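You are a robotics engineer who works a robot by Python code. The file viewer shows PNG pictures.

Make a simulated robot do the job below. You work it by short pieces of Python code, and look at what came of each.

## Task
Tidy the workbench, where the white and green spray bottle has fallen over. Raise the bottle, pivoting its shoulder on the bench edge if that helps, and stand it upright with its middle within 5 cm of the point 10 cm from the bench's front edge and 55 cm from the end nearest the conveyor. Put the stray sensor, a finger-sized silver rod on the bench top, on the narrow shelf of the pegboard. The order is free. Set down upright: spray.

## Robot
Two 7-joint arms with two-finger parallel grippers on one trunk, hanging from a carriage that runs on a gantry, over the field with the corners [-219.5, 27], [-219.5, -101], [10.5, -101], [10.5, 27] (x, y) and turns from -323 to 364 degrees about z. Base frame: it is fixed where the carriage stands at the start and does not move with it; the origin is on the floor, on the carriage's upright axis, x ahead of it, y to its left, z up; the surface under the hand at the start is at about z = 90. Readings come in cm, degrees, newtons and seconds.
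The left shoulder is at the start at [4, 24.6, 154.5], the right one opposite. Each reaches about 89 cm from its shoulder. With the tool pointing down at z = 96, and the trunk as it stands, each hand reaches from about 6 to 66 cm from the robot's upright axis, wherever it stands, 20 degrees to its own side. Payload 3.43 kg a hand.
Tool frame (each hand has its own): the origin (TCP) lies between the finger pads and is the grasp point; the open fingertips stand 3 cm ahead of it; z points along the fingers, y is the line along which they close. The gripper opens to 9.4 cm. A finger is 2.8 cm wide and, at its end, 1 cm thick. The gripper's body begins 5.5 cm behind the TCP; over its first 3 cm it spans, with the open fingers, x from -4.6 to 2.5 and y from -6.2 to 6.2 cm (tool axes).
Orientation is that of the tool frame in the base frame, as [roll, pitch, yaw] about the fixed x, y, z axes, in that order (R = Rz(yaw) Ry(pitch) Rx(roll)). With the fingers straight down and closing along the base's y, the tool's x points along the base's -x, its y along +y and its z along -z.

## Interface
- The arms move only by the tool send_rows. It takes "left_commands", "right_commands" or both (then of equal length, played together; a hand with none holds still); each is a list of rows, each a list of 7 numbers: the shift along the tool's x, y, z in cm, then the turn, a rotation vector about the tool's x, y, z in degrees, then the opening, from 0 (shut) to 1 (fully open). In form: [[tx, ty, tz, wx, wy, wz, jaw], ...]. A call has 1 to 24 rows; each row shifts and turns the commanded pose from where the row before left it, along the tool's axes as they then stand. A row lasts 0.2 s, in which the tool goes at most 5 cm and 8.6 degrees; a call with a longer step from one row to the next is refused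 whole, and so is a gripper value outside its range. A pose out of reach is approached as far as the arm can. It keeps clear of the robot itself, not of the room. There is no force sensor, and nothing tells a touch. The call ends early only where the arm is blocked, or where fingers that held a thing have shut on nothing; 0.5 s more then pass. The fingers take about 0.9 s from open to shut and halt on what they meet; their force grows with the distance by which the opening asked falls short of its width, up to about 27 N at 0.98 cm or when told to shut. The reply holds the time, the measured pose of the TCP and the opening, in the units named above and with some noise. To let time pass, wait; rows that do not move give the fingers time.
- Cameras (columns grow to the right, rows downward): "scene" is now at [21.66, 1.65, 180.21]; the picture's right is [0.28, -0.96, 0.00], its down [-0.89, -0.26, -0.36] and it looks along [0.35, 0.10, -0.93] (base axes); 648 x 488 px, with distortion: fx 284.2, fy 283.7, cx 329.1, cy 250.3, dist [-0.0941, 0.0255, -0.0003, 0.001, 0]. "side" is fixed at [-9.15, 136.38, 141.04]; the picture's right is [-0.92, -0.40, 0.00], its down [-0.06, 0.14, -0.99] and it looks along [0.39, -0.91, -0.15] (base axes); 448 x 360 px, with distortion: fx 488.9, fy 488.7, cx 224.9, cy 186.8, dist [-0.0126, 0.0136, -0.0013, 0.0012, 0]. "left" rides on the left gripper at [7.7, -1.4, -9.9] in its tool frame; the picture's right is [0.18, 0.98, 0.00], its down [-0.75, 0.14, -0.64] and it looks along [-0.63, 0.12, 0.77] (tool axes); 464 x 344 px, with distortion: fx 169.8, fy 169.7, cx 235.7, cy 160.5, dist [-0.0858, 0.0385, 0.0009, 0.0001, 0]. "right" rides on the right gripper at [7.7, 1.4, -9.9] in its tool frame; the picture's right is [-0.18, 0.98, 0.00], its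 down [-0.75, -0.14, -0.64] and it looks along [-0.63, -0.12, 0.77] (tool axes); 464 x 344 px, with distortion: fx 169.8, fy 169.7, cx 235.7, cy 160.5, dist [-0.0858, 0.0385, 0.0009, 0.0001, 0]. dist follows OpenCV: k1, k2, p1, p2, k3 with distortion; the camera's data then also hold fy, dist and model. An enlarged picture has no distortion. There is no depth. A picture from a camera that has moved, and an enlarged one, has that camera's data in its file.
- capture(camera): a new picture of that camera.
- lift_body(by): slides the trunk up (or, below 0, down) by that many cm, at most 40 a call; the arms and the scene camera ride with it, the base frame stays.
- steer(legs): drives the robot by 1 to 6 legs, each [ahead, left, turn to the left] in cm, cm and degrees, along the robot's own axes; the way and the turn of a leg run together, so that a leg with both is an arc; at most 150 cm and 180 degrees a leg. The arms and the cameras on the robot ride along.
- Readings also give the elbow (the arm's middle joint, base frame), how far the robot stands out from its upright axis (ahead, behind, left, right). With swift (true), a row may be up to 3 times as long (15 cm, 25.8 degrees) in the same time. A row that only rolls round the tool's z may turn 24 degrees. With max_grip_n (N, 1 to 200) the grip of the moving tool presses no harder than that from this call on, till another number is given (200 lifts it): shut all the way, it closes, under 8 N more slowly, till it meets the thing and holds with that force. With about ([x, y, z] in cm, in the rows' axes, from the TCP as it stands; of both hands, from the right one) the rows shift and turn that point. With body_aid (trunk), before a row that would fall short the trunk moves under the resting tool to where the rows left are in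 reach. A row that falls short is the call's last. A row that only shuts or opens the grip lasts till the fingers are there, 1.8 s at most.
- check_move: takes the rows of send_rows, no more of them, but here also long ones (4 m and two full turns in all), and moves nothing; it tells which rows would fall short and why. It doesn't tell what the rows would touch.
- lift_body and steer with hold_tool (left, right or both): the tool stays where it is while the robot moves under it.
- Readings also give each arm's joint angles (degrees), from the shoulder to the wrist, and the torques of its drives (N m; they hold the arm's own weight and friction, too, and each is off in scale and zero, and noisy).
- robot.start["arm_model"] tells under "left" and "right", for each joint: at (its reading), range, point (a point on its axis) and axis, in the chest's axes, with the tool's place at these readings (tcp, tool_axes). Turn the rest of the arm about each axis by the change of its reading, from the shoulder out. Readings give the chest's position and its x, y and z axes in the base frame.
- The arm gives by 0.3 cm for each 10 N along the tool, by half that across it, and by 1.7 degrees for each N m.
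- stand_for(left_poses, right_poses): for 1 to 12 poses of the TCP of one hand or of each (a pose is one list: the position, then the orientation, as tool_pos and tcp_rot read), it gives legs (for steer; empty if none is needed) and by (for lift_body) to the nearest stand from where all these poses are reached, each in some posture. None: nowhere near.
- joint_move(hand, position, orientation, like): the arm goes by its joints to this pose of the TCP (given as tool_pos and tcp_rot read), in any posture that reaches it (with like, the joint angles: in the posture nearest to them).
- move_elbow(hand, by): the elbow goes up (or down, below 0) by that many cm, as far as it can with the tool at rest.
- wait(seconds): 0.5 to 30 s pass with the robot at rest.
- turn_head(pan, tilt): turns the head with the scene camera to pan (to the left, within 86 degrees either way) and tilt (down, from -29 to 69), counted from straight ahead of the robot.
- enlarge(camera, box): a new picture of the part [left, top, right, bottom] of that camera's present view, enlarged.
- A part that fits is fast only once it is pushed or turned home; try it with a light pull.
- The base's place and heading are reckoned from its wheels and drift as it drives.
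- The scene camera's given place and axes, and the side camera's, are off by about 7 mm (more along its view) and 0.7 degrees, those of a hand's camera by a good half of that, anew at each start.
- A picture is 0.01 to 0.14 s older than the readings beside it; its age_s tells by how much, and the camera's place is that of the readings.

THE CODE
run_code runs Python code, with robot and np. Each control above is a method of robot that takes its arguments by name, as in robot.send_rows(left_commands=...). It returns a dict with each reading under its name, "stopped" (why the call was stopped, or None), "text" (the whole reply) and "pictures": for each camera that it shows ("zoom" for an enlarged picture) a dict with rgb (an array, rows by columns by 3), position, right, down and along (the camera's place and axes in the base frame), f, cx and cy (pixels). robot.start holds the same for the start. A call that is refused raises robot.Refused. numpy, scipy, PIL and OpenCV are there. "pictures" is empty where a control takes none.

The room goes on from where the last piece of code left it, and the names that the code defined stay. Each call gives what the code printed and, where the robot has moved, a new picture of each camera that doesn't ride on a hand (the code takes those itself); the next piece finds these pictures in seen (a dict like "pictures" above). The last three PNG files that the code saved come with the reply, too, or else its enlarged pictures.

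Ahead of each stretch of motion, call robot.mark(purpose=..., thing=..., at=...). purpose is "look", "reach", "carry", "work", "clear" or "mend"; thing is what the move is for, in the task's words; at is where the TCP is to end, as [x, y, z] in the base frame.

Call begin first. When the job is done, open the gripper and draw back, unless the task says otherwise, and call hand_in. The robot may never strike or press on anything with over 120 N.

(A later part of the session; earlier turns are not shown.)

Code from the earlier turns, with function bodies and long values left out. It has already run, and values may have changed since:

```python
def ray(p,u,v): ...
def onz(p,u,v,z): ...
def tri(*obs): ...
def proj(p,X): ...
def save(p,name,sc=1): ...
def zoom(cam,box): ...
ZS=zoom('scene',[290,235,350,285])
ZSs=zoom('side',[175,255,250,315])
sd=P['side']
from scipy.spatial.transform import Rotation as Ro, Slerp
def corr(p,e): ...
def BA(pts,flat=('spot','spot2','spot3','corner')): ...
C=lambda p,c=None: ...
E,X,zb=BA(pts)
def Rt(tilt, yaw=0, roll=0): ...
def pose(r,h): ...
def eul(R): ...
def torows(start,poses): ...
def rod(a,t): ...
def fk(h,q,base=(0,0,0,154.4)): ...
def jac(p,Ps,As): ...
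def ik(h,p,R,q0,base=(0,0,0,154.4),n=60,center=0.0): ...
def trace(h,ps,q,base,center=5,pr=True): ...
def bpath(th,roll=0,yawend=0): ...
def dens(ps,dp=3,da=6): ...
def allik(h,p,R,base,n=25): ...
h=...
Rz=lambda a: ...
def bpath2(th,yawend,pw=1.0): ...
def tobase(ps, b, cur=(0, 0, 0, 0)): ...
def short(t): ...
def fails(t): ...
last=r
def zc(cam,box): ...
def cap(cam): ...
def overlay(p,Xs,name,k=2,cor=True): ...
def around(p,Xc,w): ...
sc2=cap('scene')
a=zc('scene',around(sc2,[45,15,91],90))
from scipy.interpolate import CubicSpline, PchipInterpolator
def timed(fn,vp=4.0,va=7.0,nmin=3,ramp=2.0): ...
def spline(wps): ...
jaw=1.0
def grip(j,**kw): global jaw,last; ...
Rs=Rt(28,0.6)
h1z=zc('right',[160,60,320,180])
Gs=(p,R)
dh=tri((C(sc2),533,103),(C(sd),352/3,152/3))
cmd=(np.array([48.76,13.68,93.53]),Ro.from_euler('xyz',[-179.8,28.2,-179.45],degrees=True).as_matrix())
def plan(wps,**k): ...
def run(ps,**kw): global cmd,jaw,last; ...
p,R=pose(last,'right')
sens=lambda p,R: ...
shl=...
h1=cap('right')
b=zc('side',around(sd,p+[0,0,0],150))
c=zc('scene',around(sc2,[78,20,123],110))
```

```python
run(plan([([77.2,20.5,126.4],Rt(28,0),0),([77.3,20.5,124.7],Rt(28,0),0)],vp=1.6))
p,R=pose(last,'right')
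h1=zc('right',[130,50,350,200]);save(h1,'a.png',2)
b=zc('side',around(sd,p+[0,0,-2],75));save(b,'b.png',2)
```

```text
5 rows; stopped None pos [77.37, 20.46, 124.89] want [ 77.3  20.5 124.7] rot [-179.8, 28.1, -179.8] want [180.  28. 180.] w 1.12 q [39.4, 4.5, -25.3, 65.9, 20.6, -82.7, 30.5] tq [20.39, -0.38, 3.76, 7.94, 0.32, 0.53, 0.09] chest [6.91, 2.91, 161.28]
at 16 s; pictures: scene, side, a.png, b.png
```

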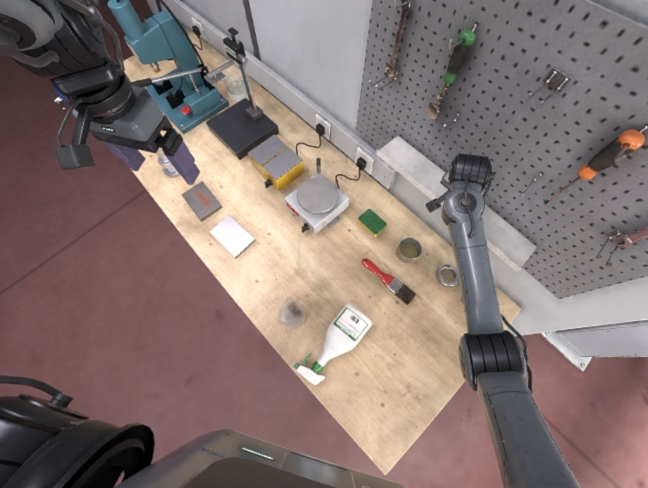

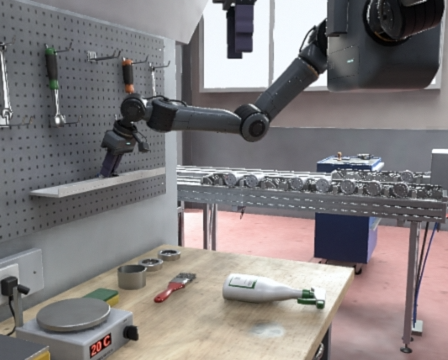

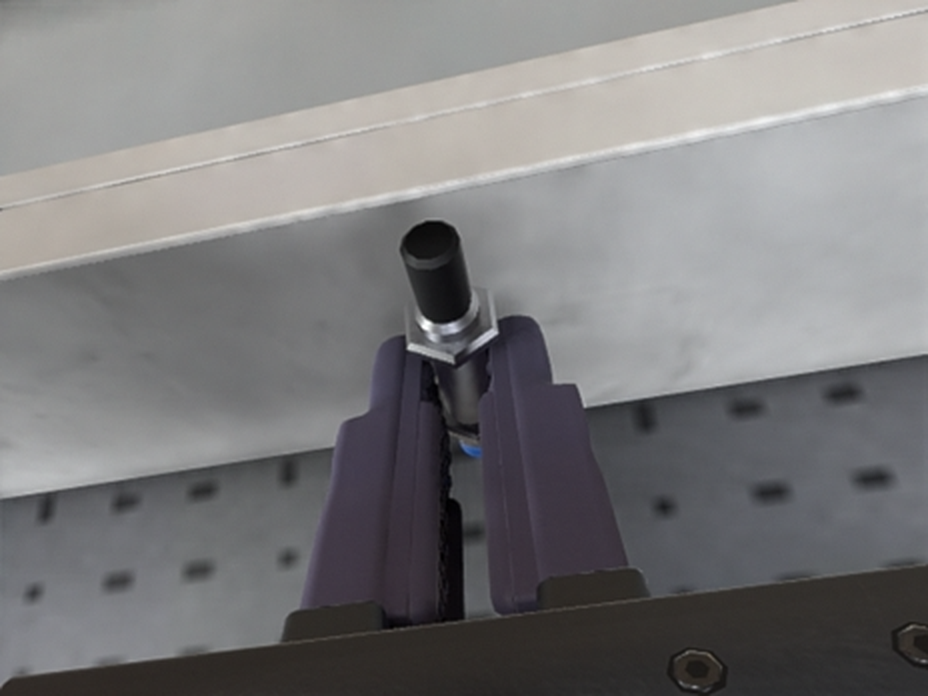

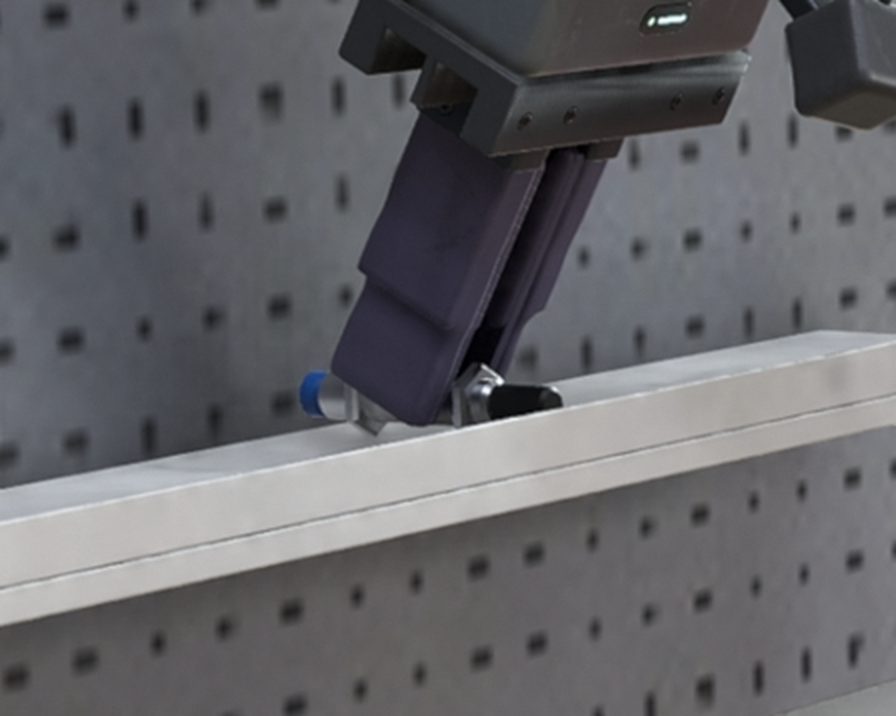

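```python
def onx(p,u,v,x):
    o,d=ray(p,u,v); return o+d*(x-o[0])/d[0]
for x in (72.9,73.2):
    print('lip',onx(C(h1),464/2,180/2,x),'seam',onx(C(h1),464/2,111/2,x),'back',onx(C(h1),620/2,402/2,x+9.6),onx(C(h1),300/2,452/2,x+9.6))
print('black end',tri((C(h1),431/2,240/2),(C(b),551/2,402/2)),'blue',tri((C(h1),474/2,436/2),(C(b),312/2,393/2)))
```

```text
lip [ 72.9   21.67 122.88] seam [ 72.9   21.79 121.65] back [ 82.5   24.66 121.26] [ 82.5   15.89 121.28]
lip [ 73.2   21.66 122.56] seam [ 73.2   21.78 121.27] back [ 82.8   24.71 121.09] [ 82.8   15.78 121.12]
black end (array([ 74.34,  20.97, 122.28]), [0.1, 0.1]) blue (array([ 81.47,  20.8 , 122.08]), [0.05, 0.05])
at 16 s; pictures: none, as the robot has not moved
```

```python
byaw=7.45
ux=np.array([np.cos(np.radians(byaw)),np.sin(np.radians(byaw)),0]);uy=np.array([-ux[1],ux[0],0])
neck=np.array([22.5,15.55,92.75]);piv=neck+19.15*ux;piv[2]=90.6
way=[([75,20.5,129.3],Rt(28,0),.45),([66,20,130],Rt(26,1),.45),([40,17,116],Rt(10,5),.45),([24.5,15.7,104],Rt(0,byaw),.45),([22.5,15.5,99],Rt(0,byaw),.45)]
for ye,pw in [(-90,1),(-100,.8),(-80,1)]:
    print(robot.check_move(right_commands=torows(cmd,way+bpath2(0,ye,pw)[1:]))['text'])
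robot.mark(purpose='clear',thing='stray sensor',at=[66,20,130])
grip(.45)
ps=plan(way,vp=4.6);print(len(ps))
k=4
run(ps[:k])
robot.mark(purpose='reach',thing='spray bottle',at=[22.5,15.5,94])
run(ps[k:])
p,R=pose(last,'right')
BP=[np.array(a) for a in ([20.78,17,92.75],[21.22,13.75,92.75],[21.2,19.55,93.3],[17.12,15.32,93.83],[16.26,13.13,93.87])]+[X['labB'],X['labD']]
h1=cap('right');overlay(h1,BP,'a.png')
b=zc('side',around(sd,p+[0,0,-3],80));overlay(b,BP+[p+R@np.array(t) for t in [(1.4,3.1,3),(-1.4,3.1,3)]],'b.png',2)
c=zc('scene',around(sc2,[78,20,123],80));save(c,'c.png',1)
```

```text
every row is in reach
every row is in reach
right hand would fall short: row 10 (row 10: the arm would meet the robot's body; short by 2.7 cm and 9.0 degrees; another posture of the arm reaches the last pose; with body_aid the robot looks for a place from which the rows are in reach)
grip None 4.21 [77.37, 20.47, 124.89] [-179.8, 28.1, -179.8] [20.56, -1.14, 3.78, 7.42, 0.43, 0.41, 0.12]
18
4 rows; stopped None pos [67.34, 19.93, 130.02] want [ 67.29  20.09 129.99] rot [-179.9, 26.6, -179.3] want [-180.     26.28 -179.14] w 4.21 q [33.9, 11.9, -37.1, 91.6, 26.5, -101.7, 35.8] tq [16.89, -1.27, 5.81, 5.95, 0.3, 0.33, 0.11] chest [6.92, 2.92, 161.28]
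14 rows; stopped None pos [22.53, 15.69, 99.24] want [22.5 15.5 99. ] rot [180.0, 0.1, -172.7] want [-180.      0.   -172.55] w 4.21 q [-9.3, 4.9, -59.5, 89.1, 30.1, -78.7, 53.2] tq [0.24, -5.59, 0.32, 7.34, -0.04, 0.05, 0.12] chest [6.91, 2.91, 161.28]
at 21 s; pictures: scene, side, a.png, b.png, c.png
```

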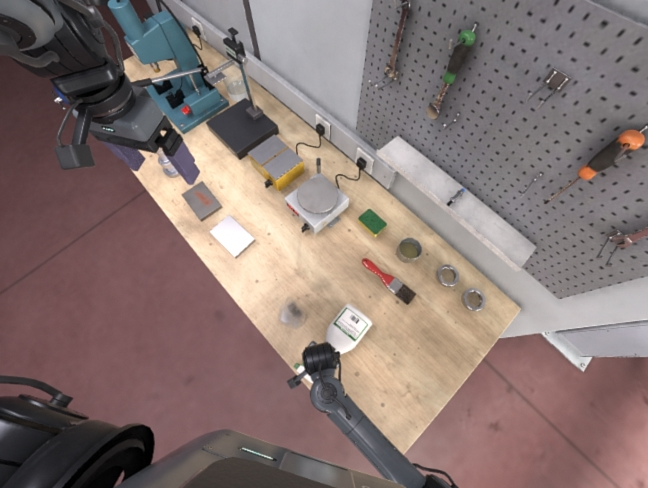

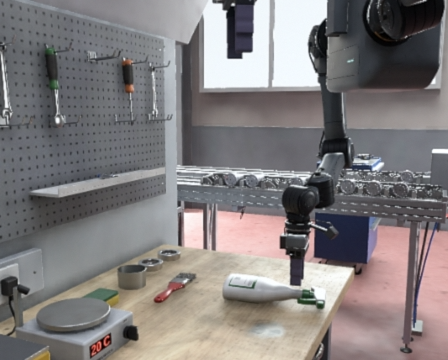

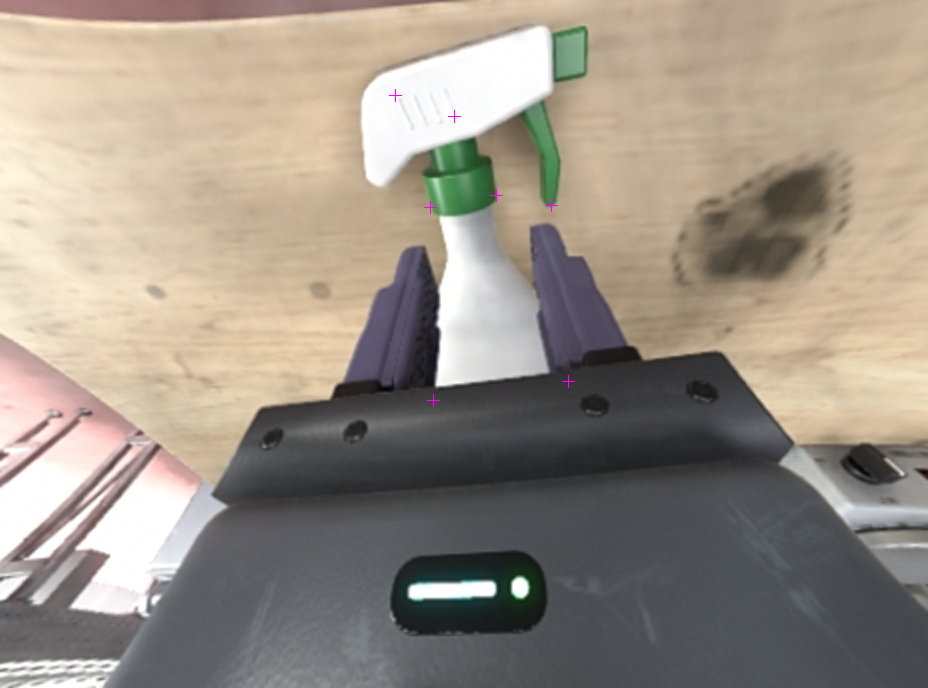

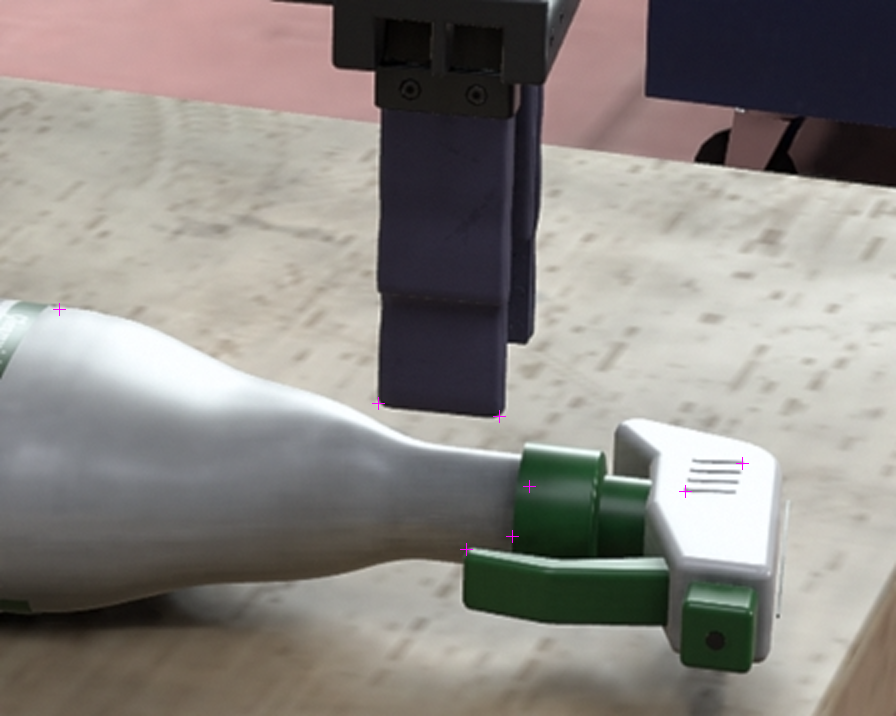

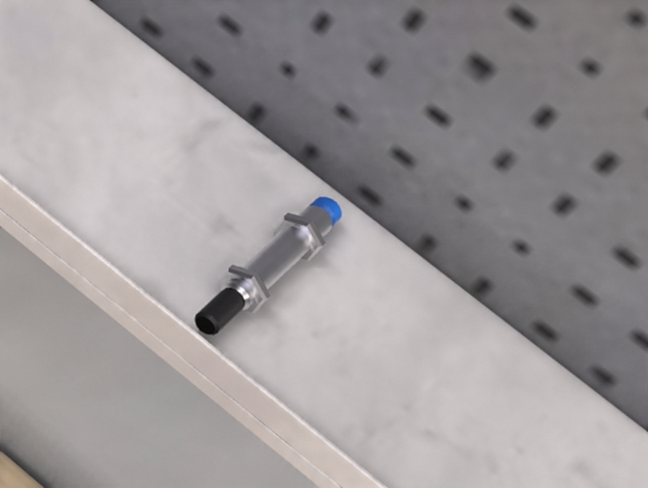

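```python
Rg=Rt(0,byaw);g=np.array([22.45,15.45,94.0])
def raise_fn(ye,prof,up=0.5):
    gf=PchipInterpolator([0,.08,.3,.6,1],prof)
    def fn(f):
        Q=Rz(ye*float(gf(f)))@rod(uy,np.radians(90.3*f))
        return piv+Q@(g-piv)+[0,0,up*f],Q@Rg,0.
    return fn
for ye in (-90,-100,-110):
  for prof in ([0,.03,.3,.62,1],[0,.04,.36,.7,1],[0,.05,.42,.76,1]):
    fn=raise_fn(ye,prof);ps=timed(fn,vp=3.5,va=8.0,ramp=1.0)
    q,S,_=ps[-1];T=np.array([23.3,33.5,q[2]-.5])-1.25*S[:,2]*[1,1,0]
    full=[(g,Rg,0)]+ps+[((q+T)/2+[0,0,3],S,0),(T,S,0),(T-9*S[:,2],S,0.45)]
    print(ye,prof,len(ps),robot.check_move(right_commands=torows(cmd,full[:24]))['text'][:130])
h1z=zc('right',[180,50,310,150]);overlay(h1z,BP+[g+Rg@np.array([a,b_,c_]) for a in (1.4,-1.4) for b_ in (-2.1,2.1,3.1) for c_ in (1.25,)],'a.png')
```

```text
-90 [0, 0.03, 0.3, 0.62, 1] 18 every row is in reach
-90 [0, 0.04, 0.36, 0.7, 1] 18 every row is in reach
-90 [0, 0.05, 0.42, 0.76, 1] 18 every row is in reach
-100 [0, 0.03, 0.3, 0.62, 1] 18 every row is in reach
-100 [0, 0.04, 0.36, 0.7, 1] 19 every row is in reach
-100 [0, 0.05, 0.42, 0.76, 1] 19 every row is in reach
-110 [0, 0.03, 0.3, 0.62, 1] 19 every row is in reach
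-110 [0, 0.04, 0.36, 0.7, 1] 20 every row is in reach
-110 [0, 0.05, 0.42, 0.76, 1] 20 every row is in reach
at 21 s; pictures: scene, side, a.png
```

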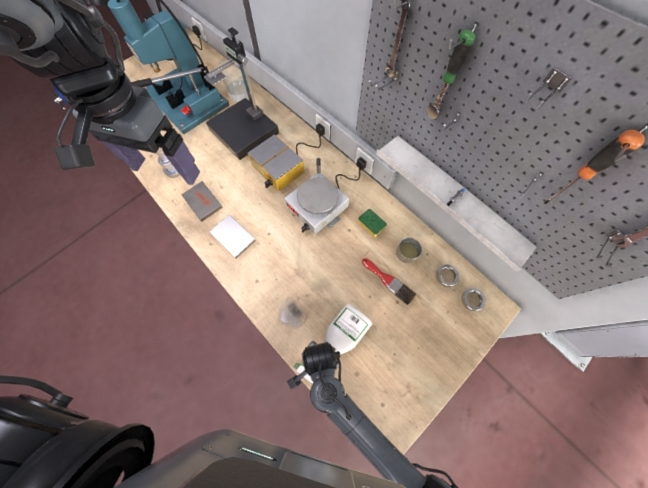

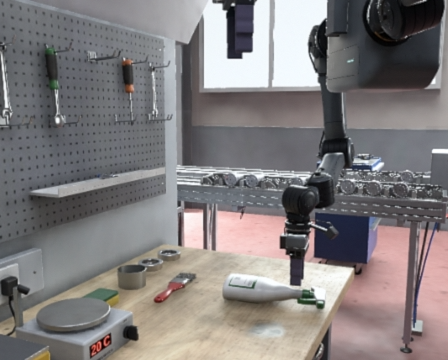

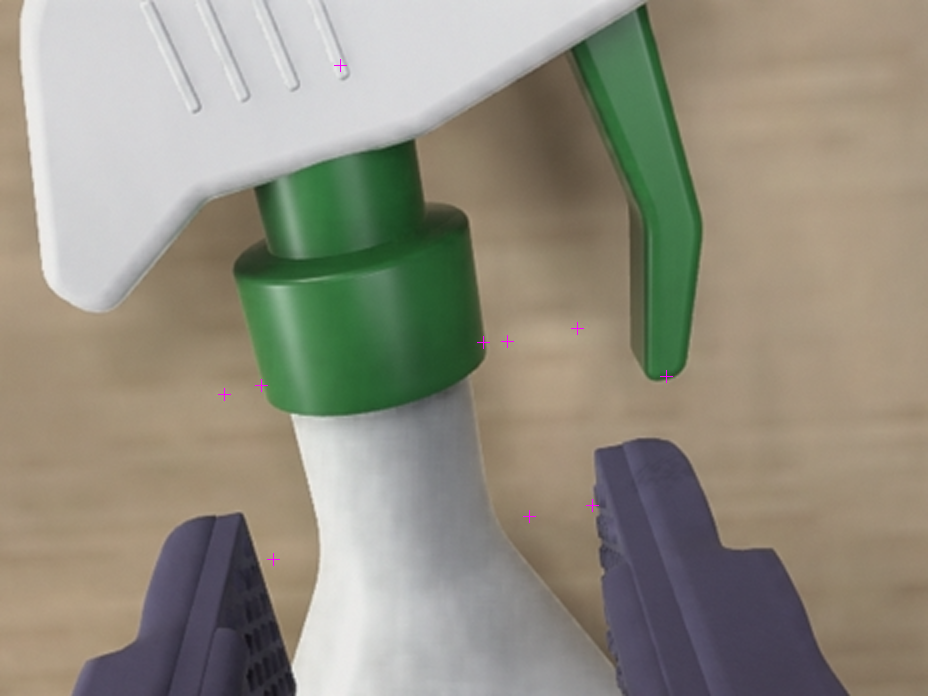

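```python
g=np.array([22.65,15.45,93.85])
run(plan([(g,Rg,.45)],vp=2.2))
h1z=zc('right',[160,40,320,170]);save(h1z,'a.png',2)
p,R=pose(last,'right')
b=zc('side',around(sd,p+[0,0,0],80));save(b,'b.png',2)
```

```text
5 rows; stopped None pos [22.66, 15.41, 93.8] want [22.65 15.45 93.85] rot [-179.9, 0.1, -172.6] want [-180.      0.   -172.55] w 4.21 q [-11.0, 0.5, -53.0, 77.9, 24.7, -69.2, 52.6] tq [0.32, -6.65, -1.0, 7.03, 0.15, -0.02, 0.12] chest [6.91, 2.91, 161.28]
at 23 s; pictures: scene, side, a.png, b.png
```

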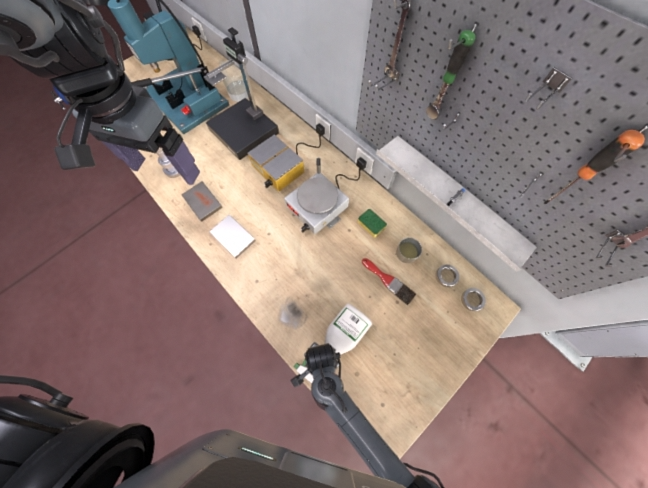

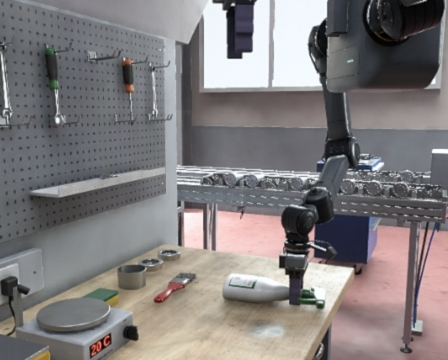

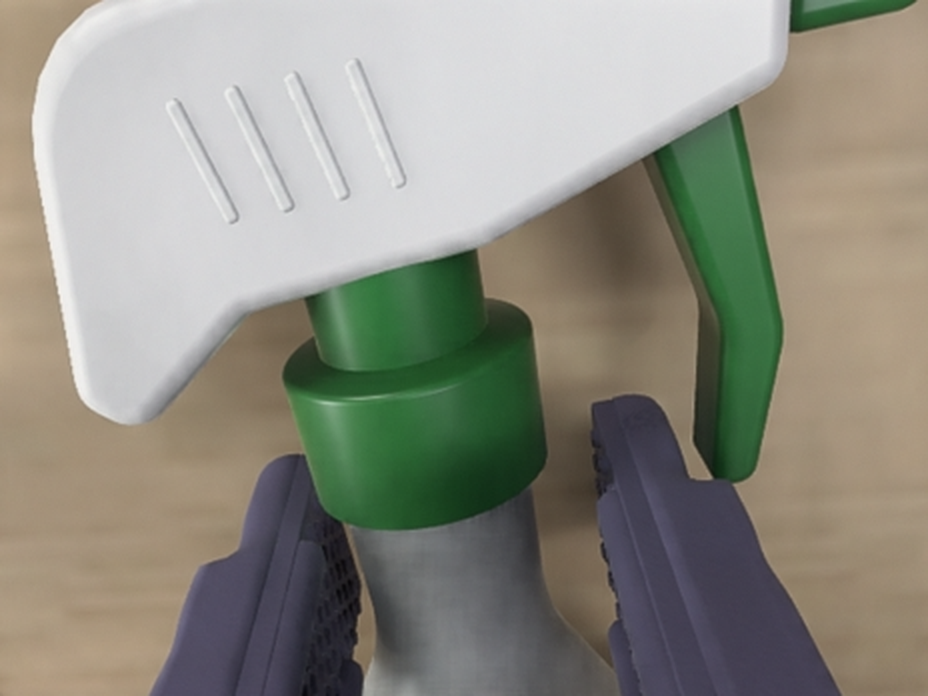

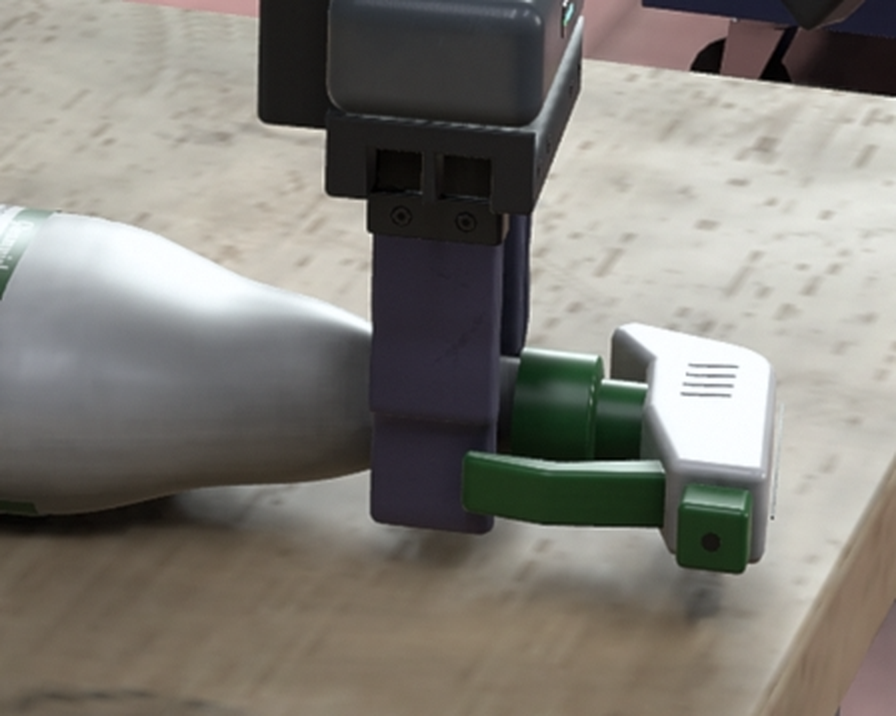

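```python
grip(0,max_grip_n=200)
HG=zc('right',[160,40,320,170]);save(HG,'a.png',2)
p,R=pose(last,'right');Gb=(p,R)
b=zc('side',around(sd,p+[0,0,0],80));save(b,'b.png',2)
```

```text
grip None 3.05 [22.61, 15.43, 93.8] [-179.9, 0.0, -172.7] [1.56, -7.22, -0.21, 7.1, 0.24, 0.29, 0.16]
at 24 s; pictures: scene, side, a.png, b.png
```

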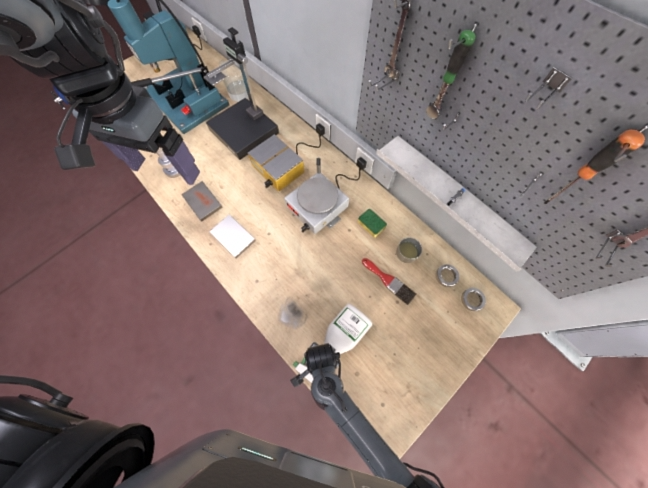

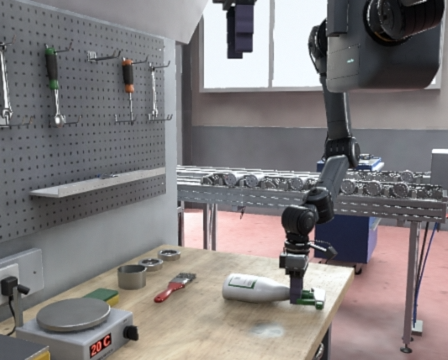

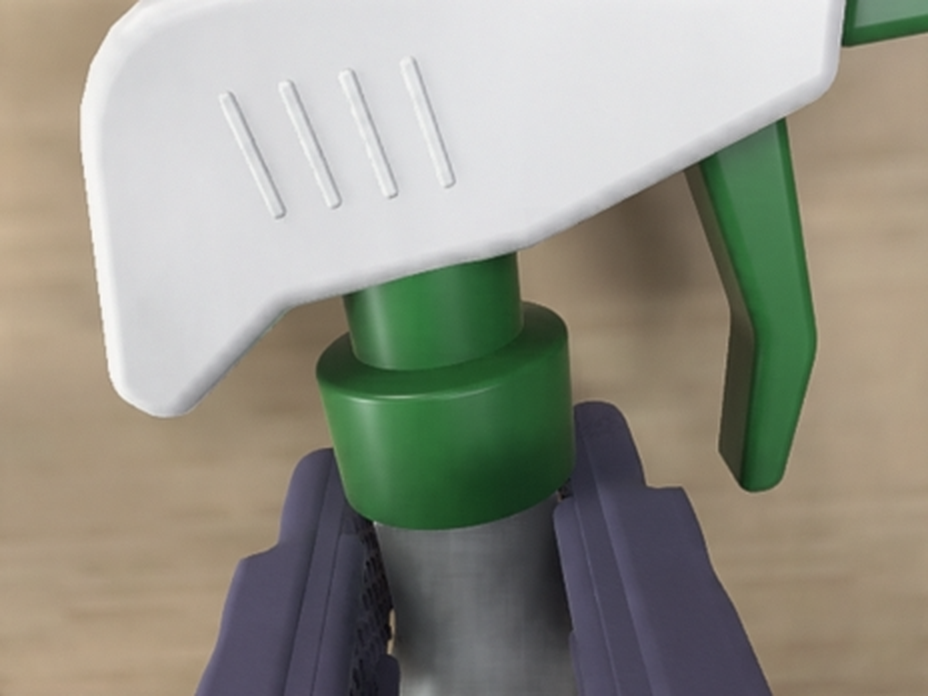

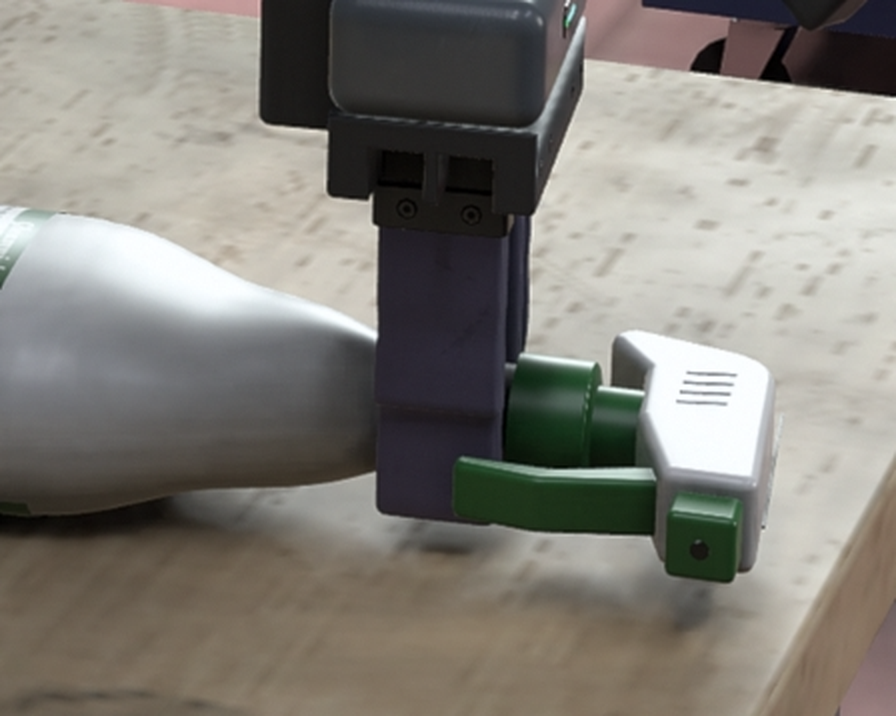

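```python
fn=raise_fn(-97.5,[0,.03,.32,.66,1],up=0.6)
ps=timed(fn,vp=3.2,va=6.6,ramp=2.0);print(len(ps))
robot.mark(purpose='carry',thing='spray bottle',at=[float(a) for a in ps[-1][0]])
run(ps)
h=zc('right',[160,40,320,170]);save(h,'a.png',2)
p,R=pose(last,'right')
b=zc('side',around(sd,p+[0,0,-7],170));save(b,'b.png',3)
c=zc('scene',around(sc2,p+[0,0,-8],130));save(c,'c.png',2)
```

```text
23
23 rows; stopped stopped in row 9 (right hand): the held thing left the tool; the commanded pose is now the measured one pos [28.35, 24.67, 103.18] want [ 41.37  14.68 110.2 ] rot [179.9, -29.9, 152.6] want [ -0.   -89.7  -90.05] w 0.0 q [4.2, -11.1, -15.3, 69.0, -73.7, -69.7, 146.6] tq [7.97, -7.08, -0.79, 6.21, -0.38, 0.6, 0.12] chest [6.93, 2.92, 161.24]
Traceback (most recent call last):
  File "code28", line 5, in <module>
    run(ps)
    ~~~^^^^
  File "code21", line 13, in run
    if last['stopped']: raise RuntimeError(last['text'])
                        ^^^^^^^^^^^^^^^^^^^^^^^^^^^^^^^^
RuntimeError: time: 27.0
left_tool_pos: [24.02, 53.5, 153.13]
left_tcp_rot: [180.0, 0.0, -149.2]
left_grip_width: 9.41
left_joint angles: [-18.8, 132.7, 30.0, 117.7, -72.7, 36.9, 141.9]
left_joint torques: [11.7, 9.35, 6.96, -5.33, -0.12, 0.1, -0.06]
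left_elbow: [-5.65, 51.92, 183.22]
right_tool_pos: [28.35, 24.67, 103.18]
right_tcp_rot: [179.9, -29.9, 152.6]
right_grip_width: 0.0
right_joint angles: [4.2, -11.1, -15.3, 69.0, -73.7, -69.7, 146.6]
right_joint torques: [7.97, -7.08, -0.79, 6.21, -0.38, 0.6, 0.12]
right_elbow: [23.76, -7.34, 128.75]
right joints allow a turn about the tool's z of: [0.0, -360.0]
trunk travel left (down, up): [-76.7, 1.4]
robot x, y, heading: [6.59, 2.64, 31.0]
stands out: [46.1, 9.4, 56.9, 31.4]
chest position: [6.93, 2.92, 161.24]
chest axes: [[0.8592, 0.5117, 0.0002], [-0.5117, 0.8592, -0.0001], [-0.0003, 0.0, 1.0]]
head pan, tilt: [16.2, 68.8]
stopped in row 9 (right hand): the held thing left the tool; the commanded pose is now the measured one
at 27 s; pictures: scene, side
```

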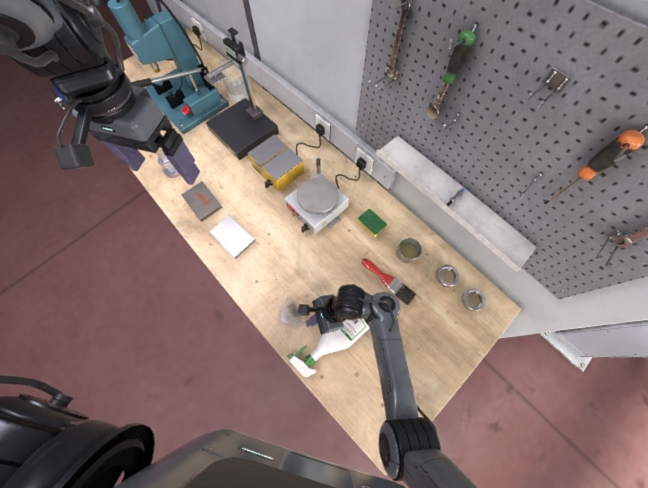

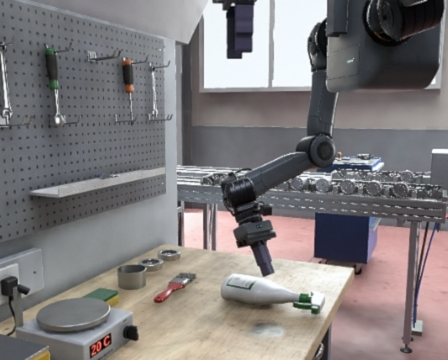

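```python
cmd=pose(last,'right');jaw=0
sc3=cap('scene')
B3=zc('scene',around(sc3,[27,20,93],120));save(B3,'a.png',2)
B3s=zc('side',[205,250,345,335]);save(B3s,'b.png',3)
h3=cap('right');save(h3,'c.png',2)
```

```text
at 27 s; pictures: a.png, b.png, c.png
```

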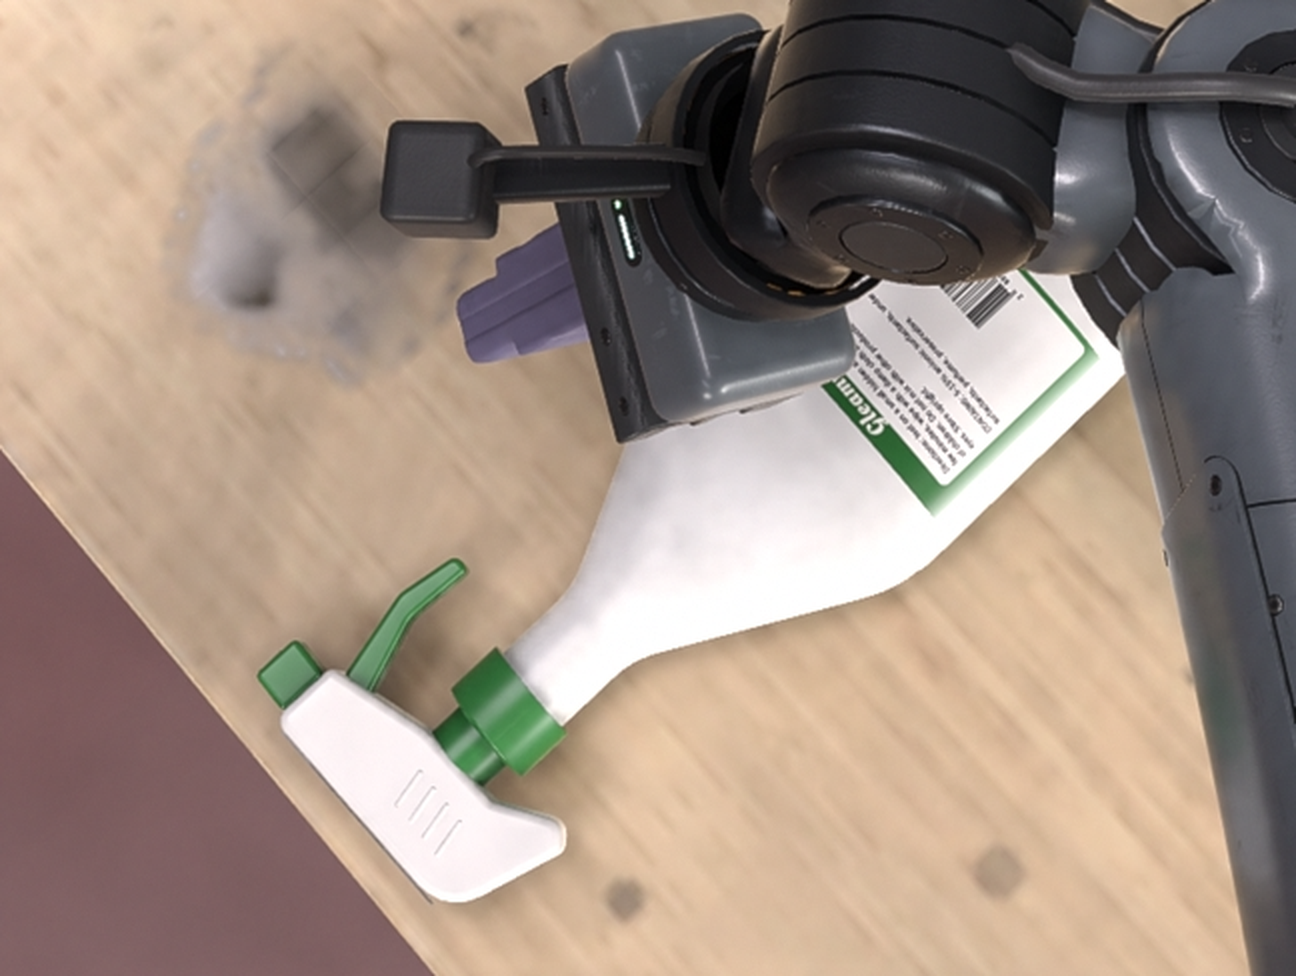

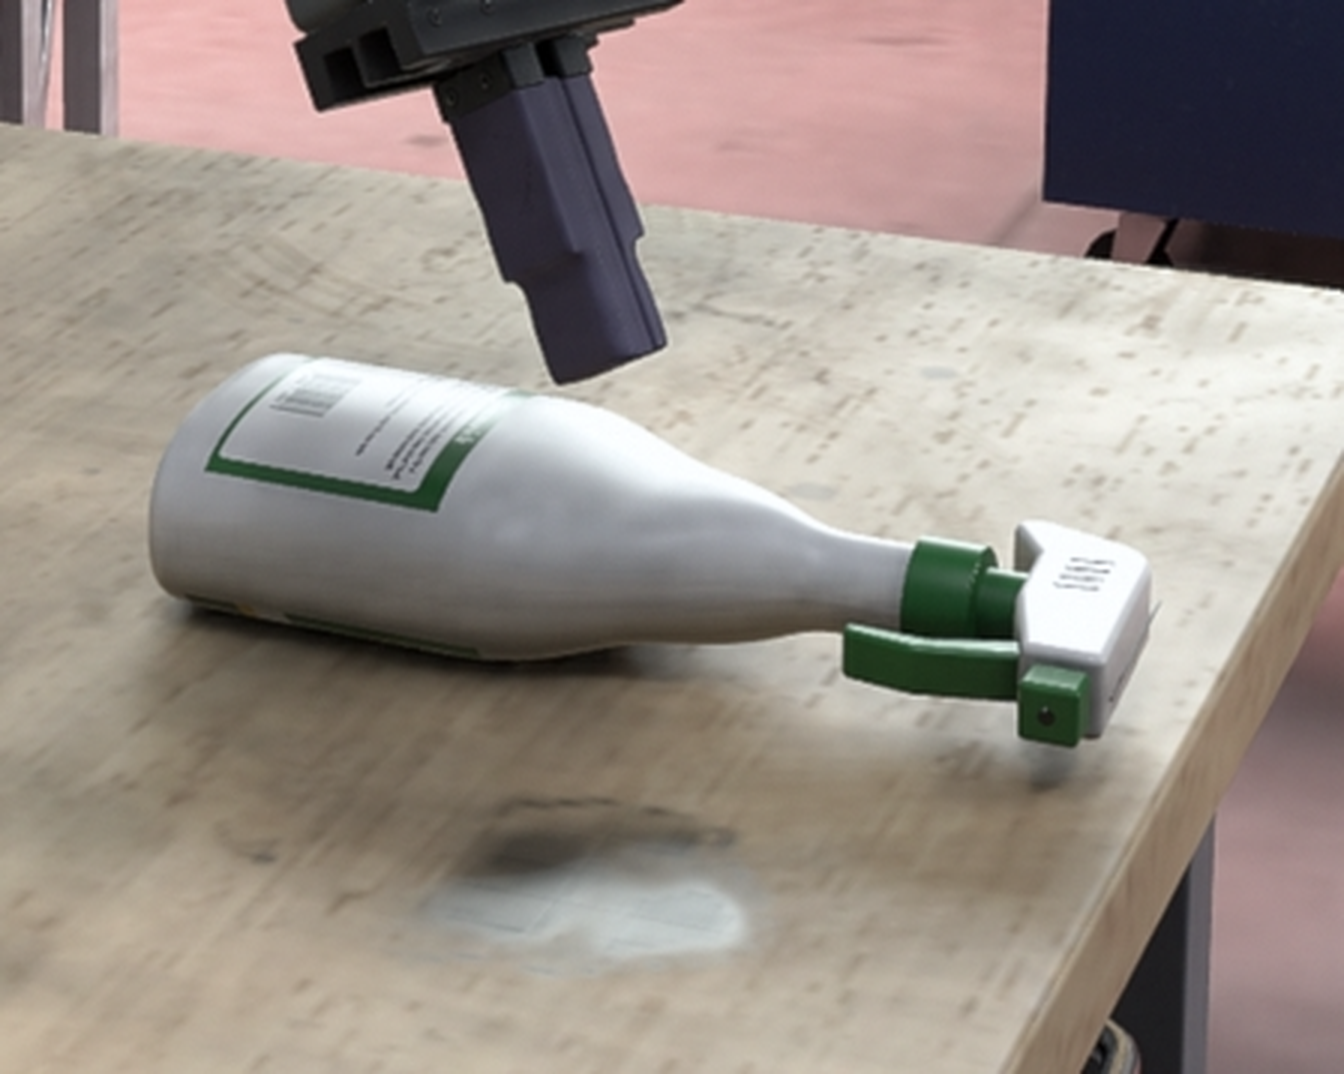

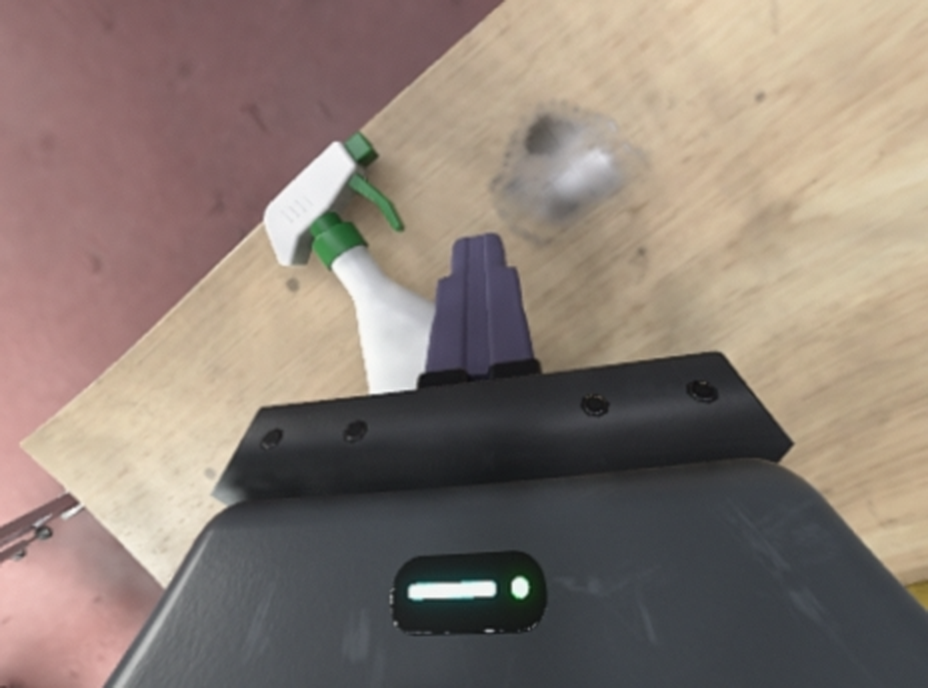

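```python
print('labC',onz(C(B3),1099/2,352/2,95.1),'was',X['labC'],'labD',onz(C(B3),932/2,516/2,95.05),'was',X['labD'])
print('before (same stand): labC',onz(C(a),578/2,664/2,95.1) if isinstance(a,dict) else None)
for n,uv in dict(colL=(498,647),colR=(567,732),colL2=(452,688),colR2=(522,774),nL=(575,582),nR=(637,661),trig=(463,564)).items(): print(n,onz(C(B3),uv[0]/2,uv[1]/2,92.75))
print('labA',onz(C(B3s),204/3,470/3,94.84),'was',X['labA'],'labB',onz(C(B3s),438/3,513/3,94.74),'was',X['labB'])
for i,q in enumerate(ps[:10]): print(i+1,q[0],eul(q[1]))
h=zc('right',[195,105,285,200]);save(h,'a.png',2)
l=zc('left',[260,120,370,225]);save(l,'b.png',2)
l2=zc('scene',[90,115,210,200]);save(l2,'c.png',2)
```

```text
labC [39.43 13.47 95.1 ] was [40.43 13.33 95.11] labD [32.42 13.56 95.05] was [33.53 12.48 95.03]
before (same stand): labC [40.11 13.35 95.1 ]
colL [20.48 19.77 92.75]
colR [20.4  16.6  92.75]
colL2 [18.71 19.85 92.75]
colR2 [18.65 16.65 92.75]
nL [23.41 19.55 92.75]
nR [23.26 16.63 92.75]
trig [21.28 22.25 92.75]
labA [39.88 22.35 94.84] was [39.3  22.33 94.84] labB [32.9  22.59 94.74] was [32.4  21.45 94.74]
1 [22.73 15.57 94.38] [-180.     -1.57 -172.88]
2 [23.   16.22 95.85] [-180.     -5.97 -174.77]
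3 [23.44 17.52 97.47] [-180.    -10.93 -178.75]
4 [23.96 19.11 98.68] [-180.    -14.74  176.1 ]
5 [24.63 20.69 99.72] [-180.    -18.1   170.65]
6 [ 25.48  22.16 100.69] [180.   -21.34 165.13]
7 [ 26.52  23.45 101.66] [180.   -24.7  159.67]
8 [ 27.75  24.46 102.7 ] [-180.    -28.44  154.47]
9 [ 29.1   25.23 103.73] [-180.    -32.32  149.38]
10 [ 30.52  25.76 104.7 ] [-180.    -36.25  144.31]
at 27 s; pictures: a.png, b.png, c.png
```

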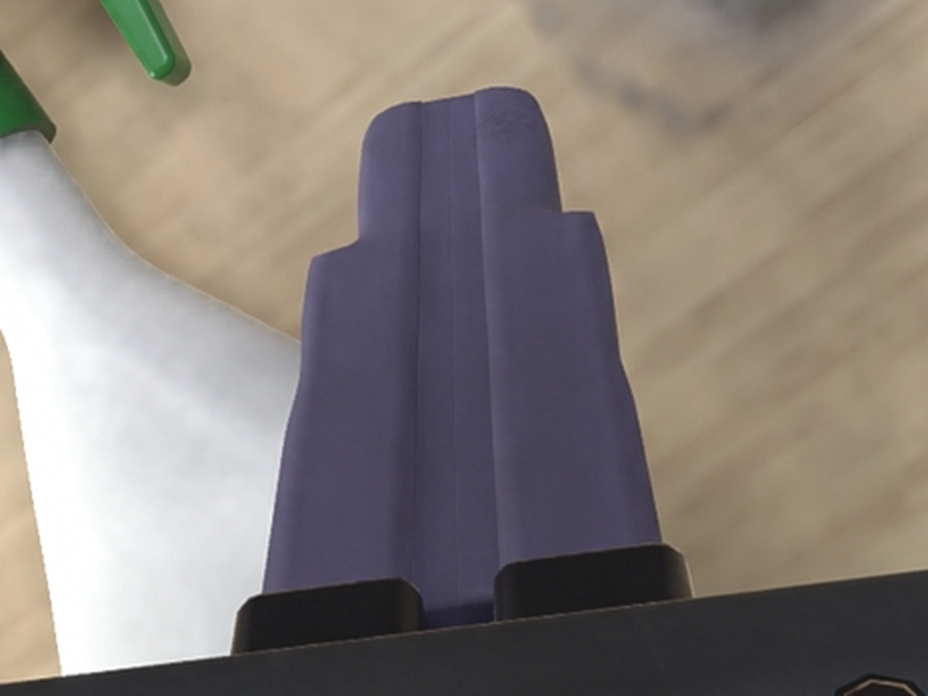

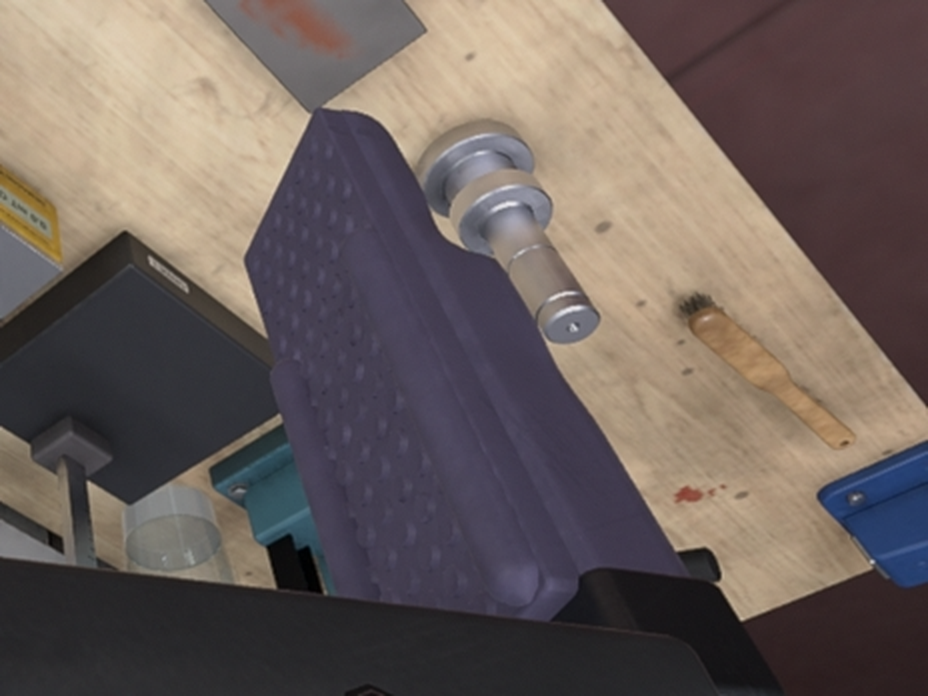

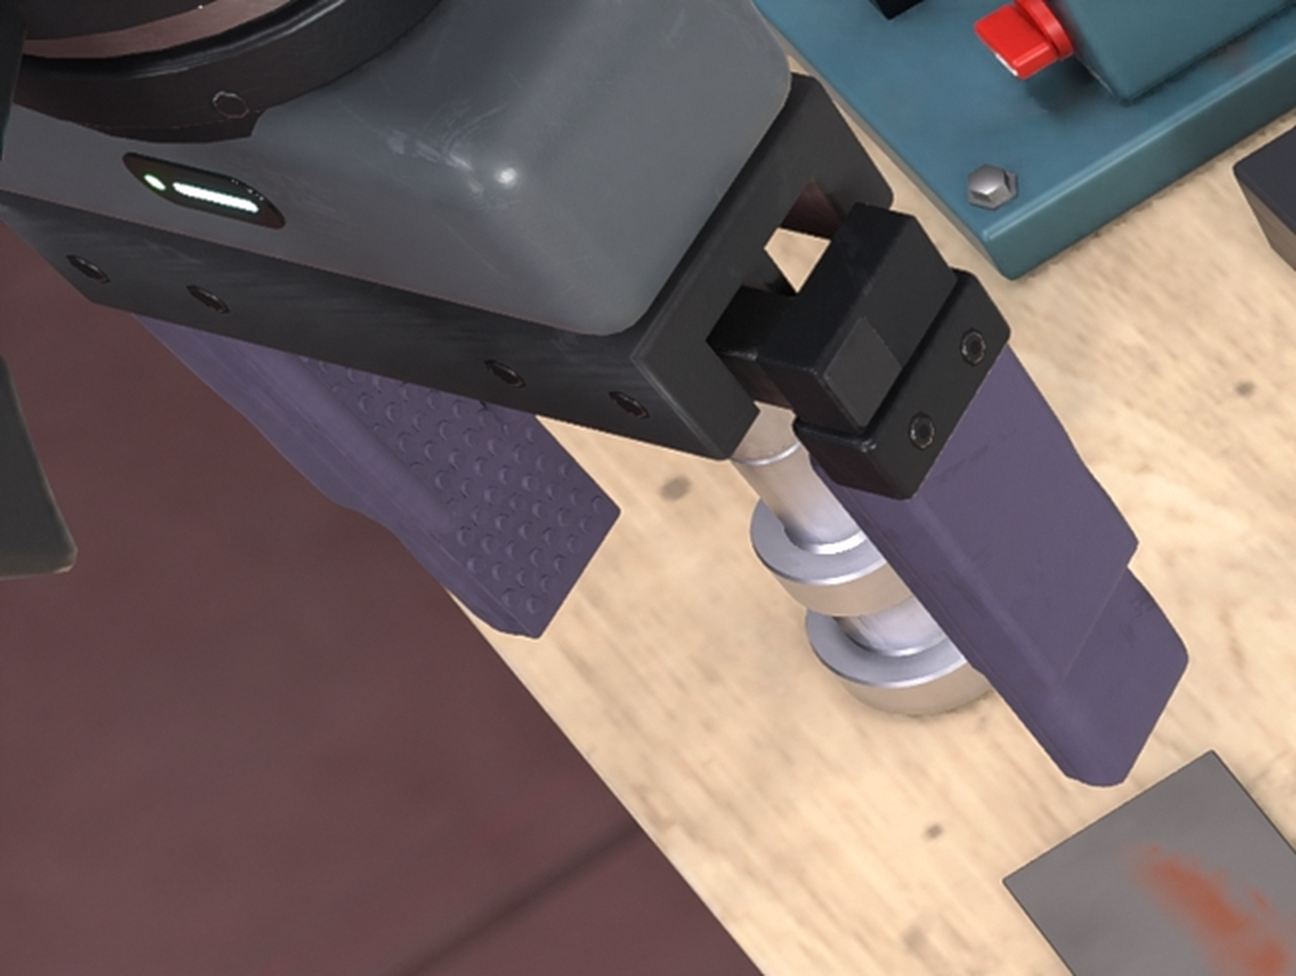

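```python
byaw=-1.6
ux=np.array([np.cos(np.radians(byaw)),np.sin(np.radians(byaw)),0]);uy=np.array([-ux[1],ux[0],0])
hz=zc('right',[125,55,225,145]);save(hz,'a.png',2)
col=np.array([20.85,18.2,92.75])  # collar's lower edge, on the axis
piv=col+20.6*ux;piv[2]=90.6
Rg=Rt(0,byaw);g=col-0.65*ux;g[2]=93.45
for ye in (-85,-95):
  for prof in ([0,.0,.28,.62,1],[0,.01,.34,.7,1],[0,.01,.42,.76,1]):
    fn=raise_fn(ye,prof);ps=[fn(f) for f in np.linspace(0,1,17)[1:]]
    q,S,_=ps[-1];T=np.array([23.3,33.5,q[2]-.5])-.7*S[:,2]*[1,1,0]
    full=[(g+[0,0,5.5],Rg,.45),(g,Rg,0)]+ps+[((q+T)/2+[0,0,3],S,0),(T,S,0),(T-9*S[:,2],S,0.45)]
    print(ye,prof,len(ps),robot.check_move(right_commands=torows(cmd,full[:24]))['text'][:130])
```

```text
-85 [0, 0.0, 0.28, 0.62, 1] 16 every row is in reach
-85 [0, 0.01, 0.34, 0.7, 1] 16 every row is in reach
-85 [0, 0.01, 0.42, 0.76, 1] 16 every row is in reach
-95 [0, 0.0, 0.28, 0.62, 1] 16 every row is in reach
-95 [0, 0.01, 0.34, 0.7, 1] 16 every row is in reach
-95 [0, 0.01, 0.42, 0.76, 1] 16 every row is in reach
at 27 s; pictures: scene, side, a.png
```

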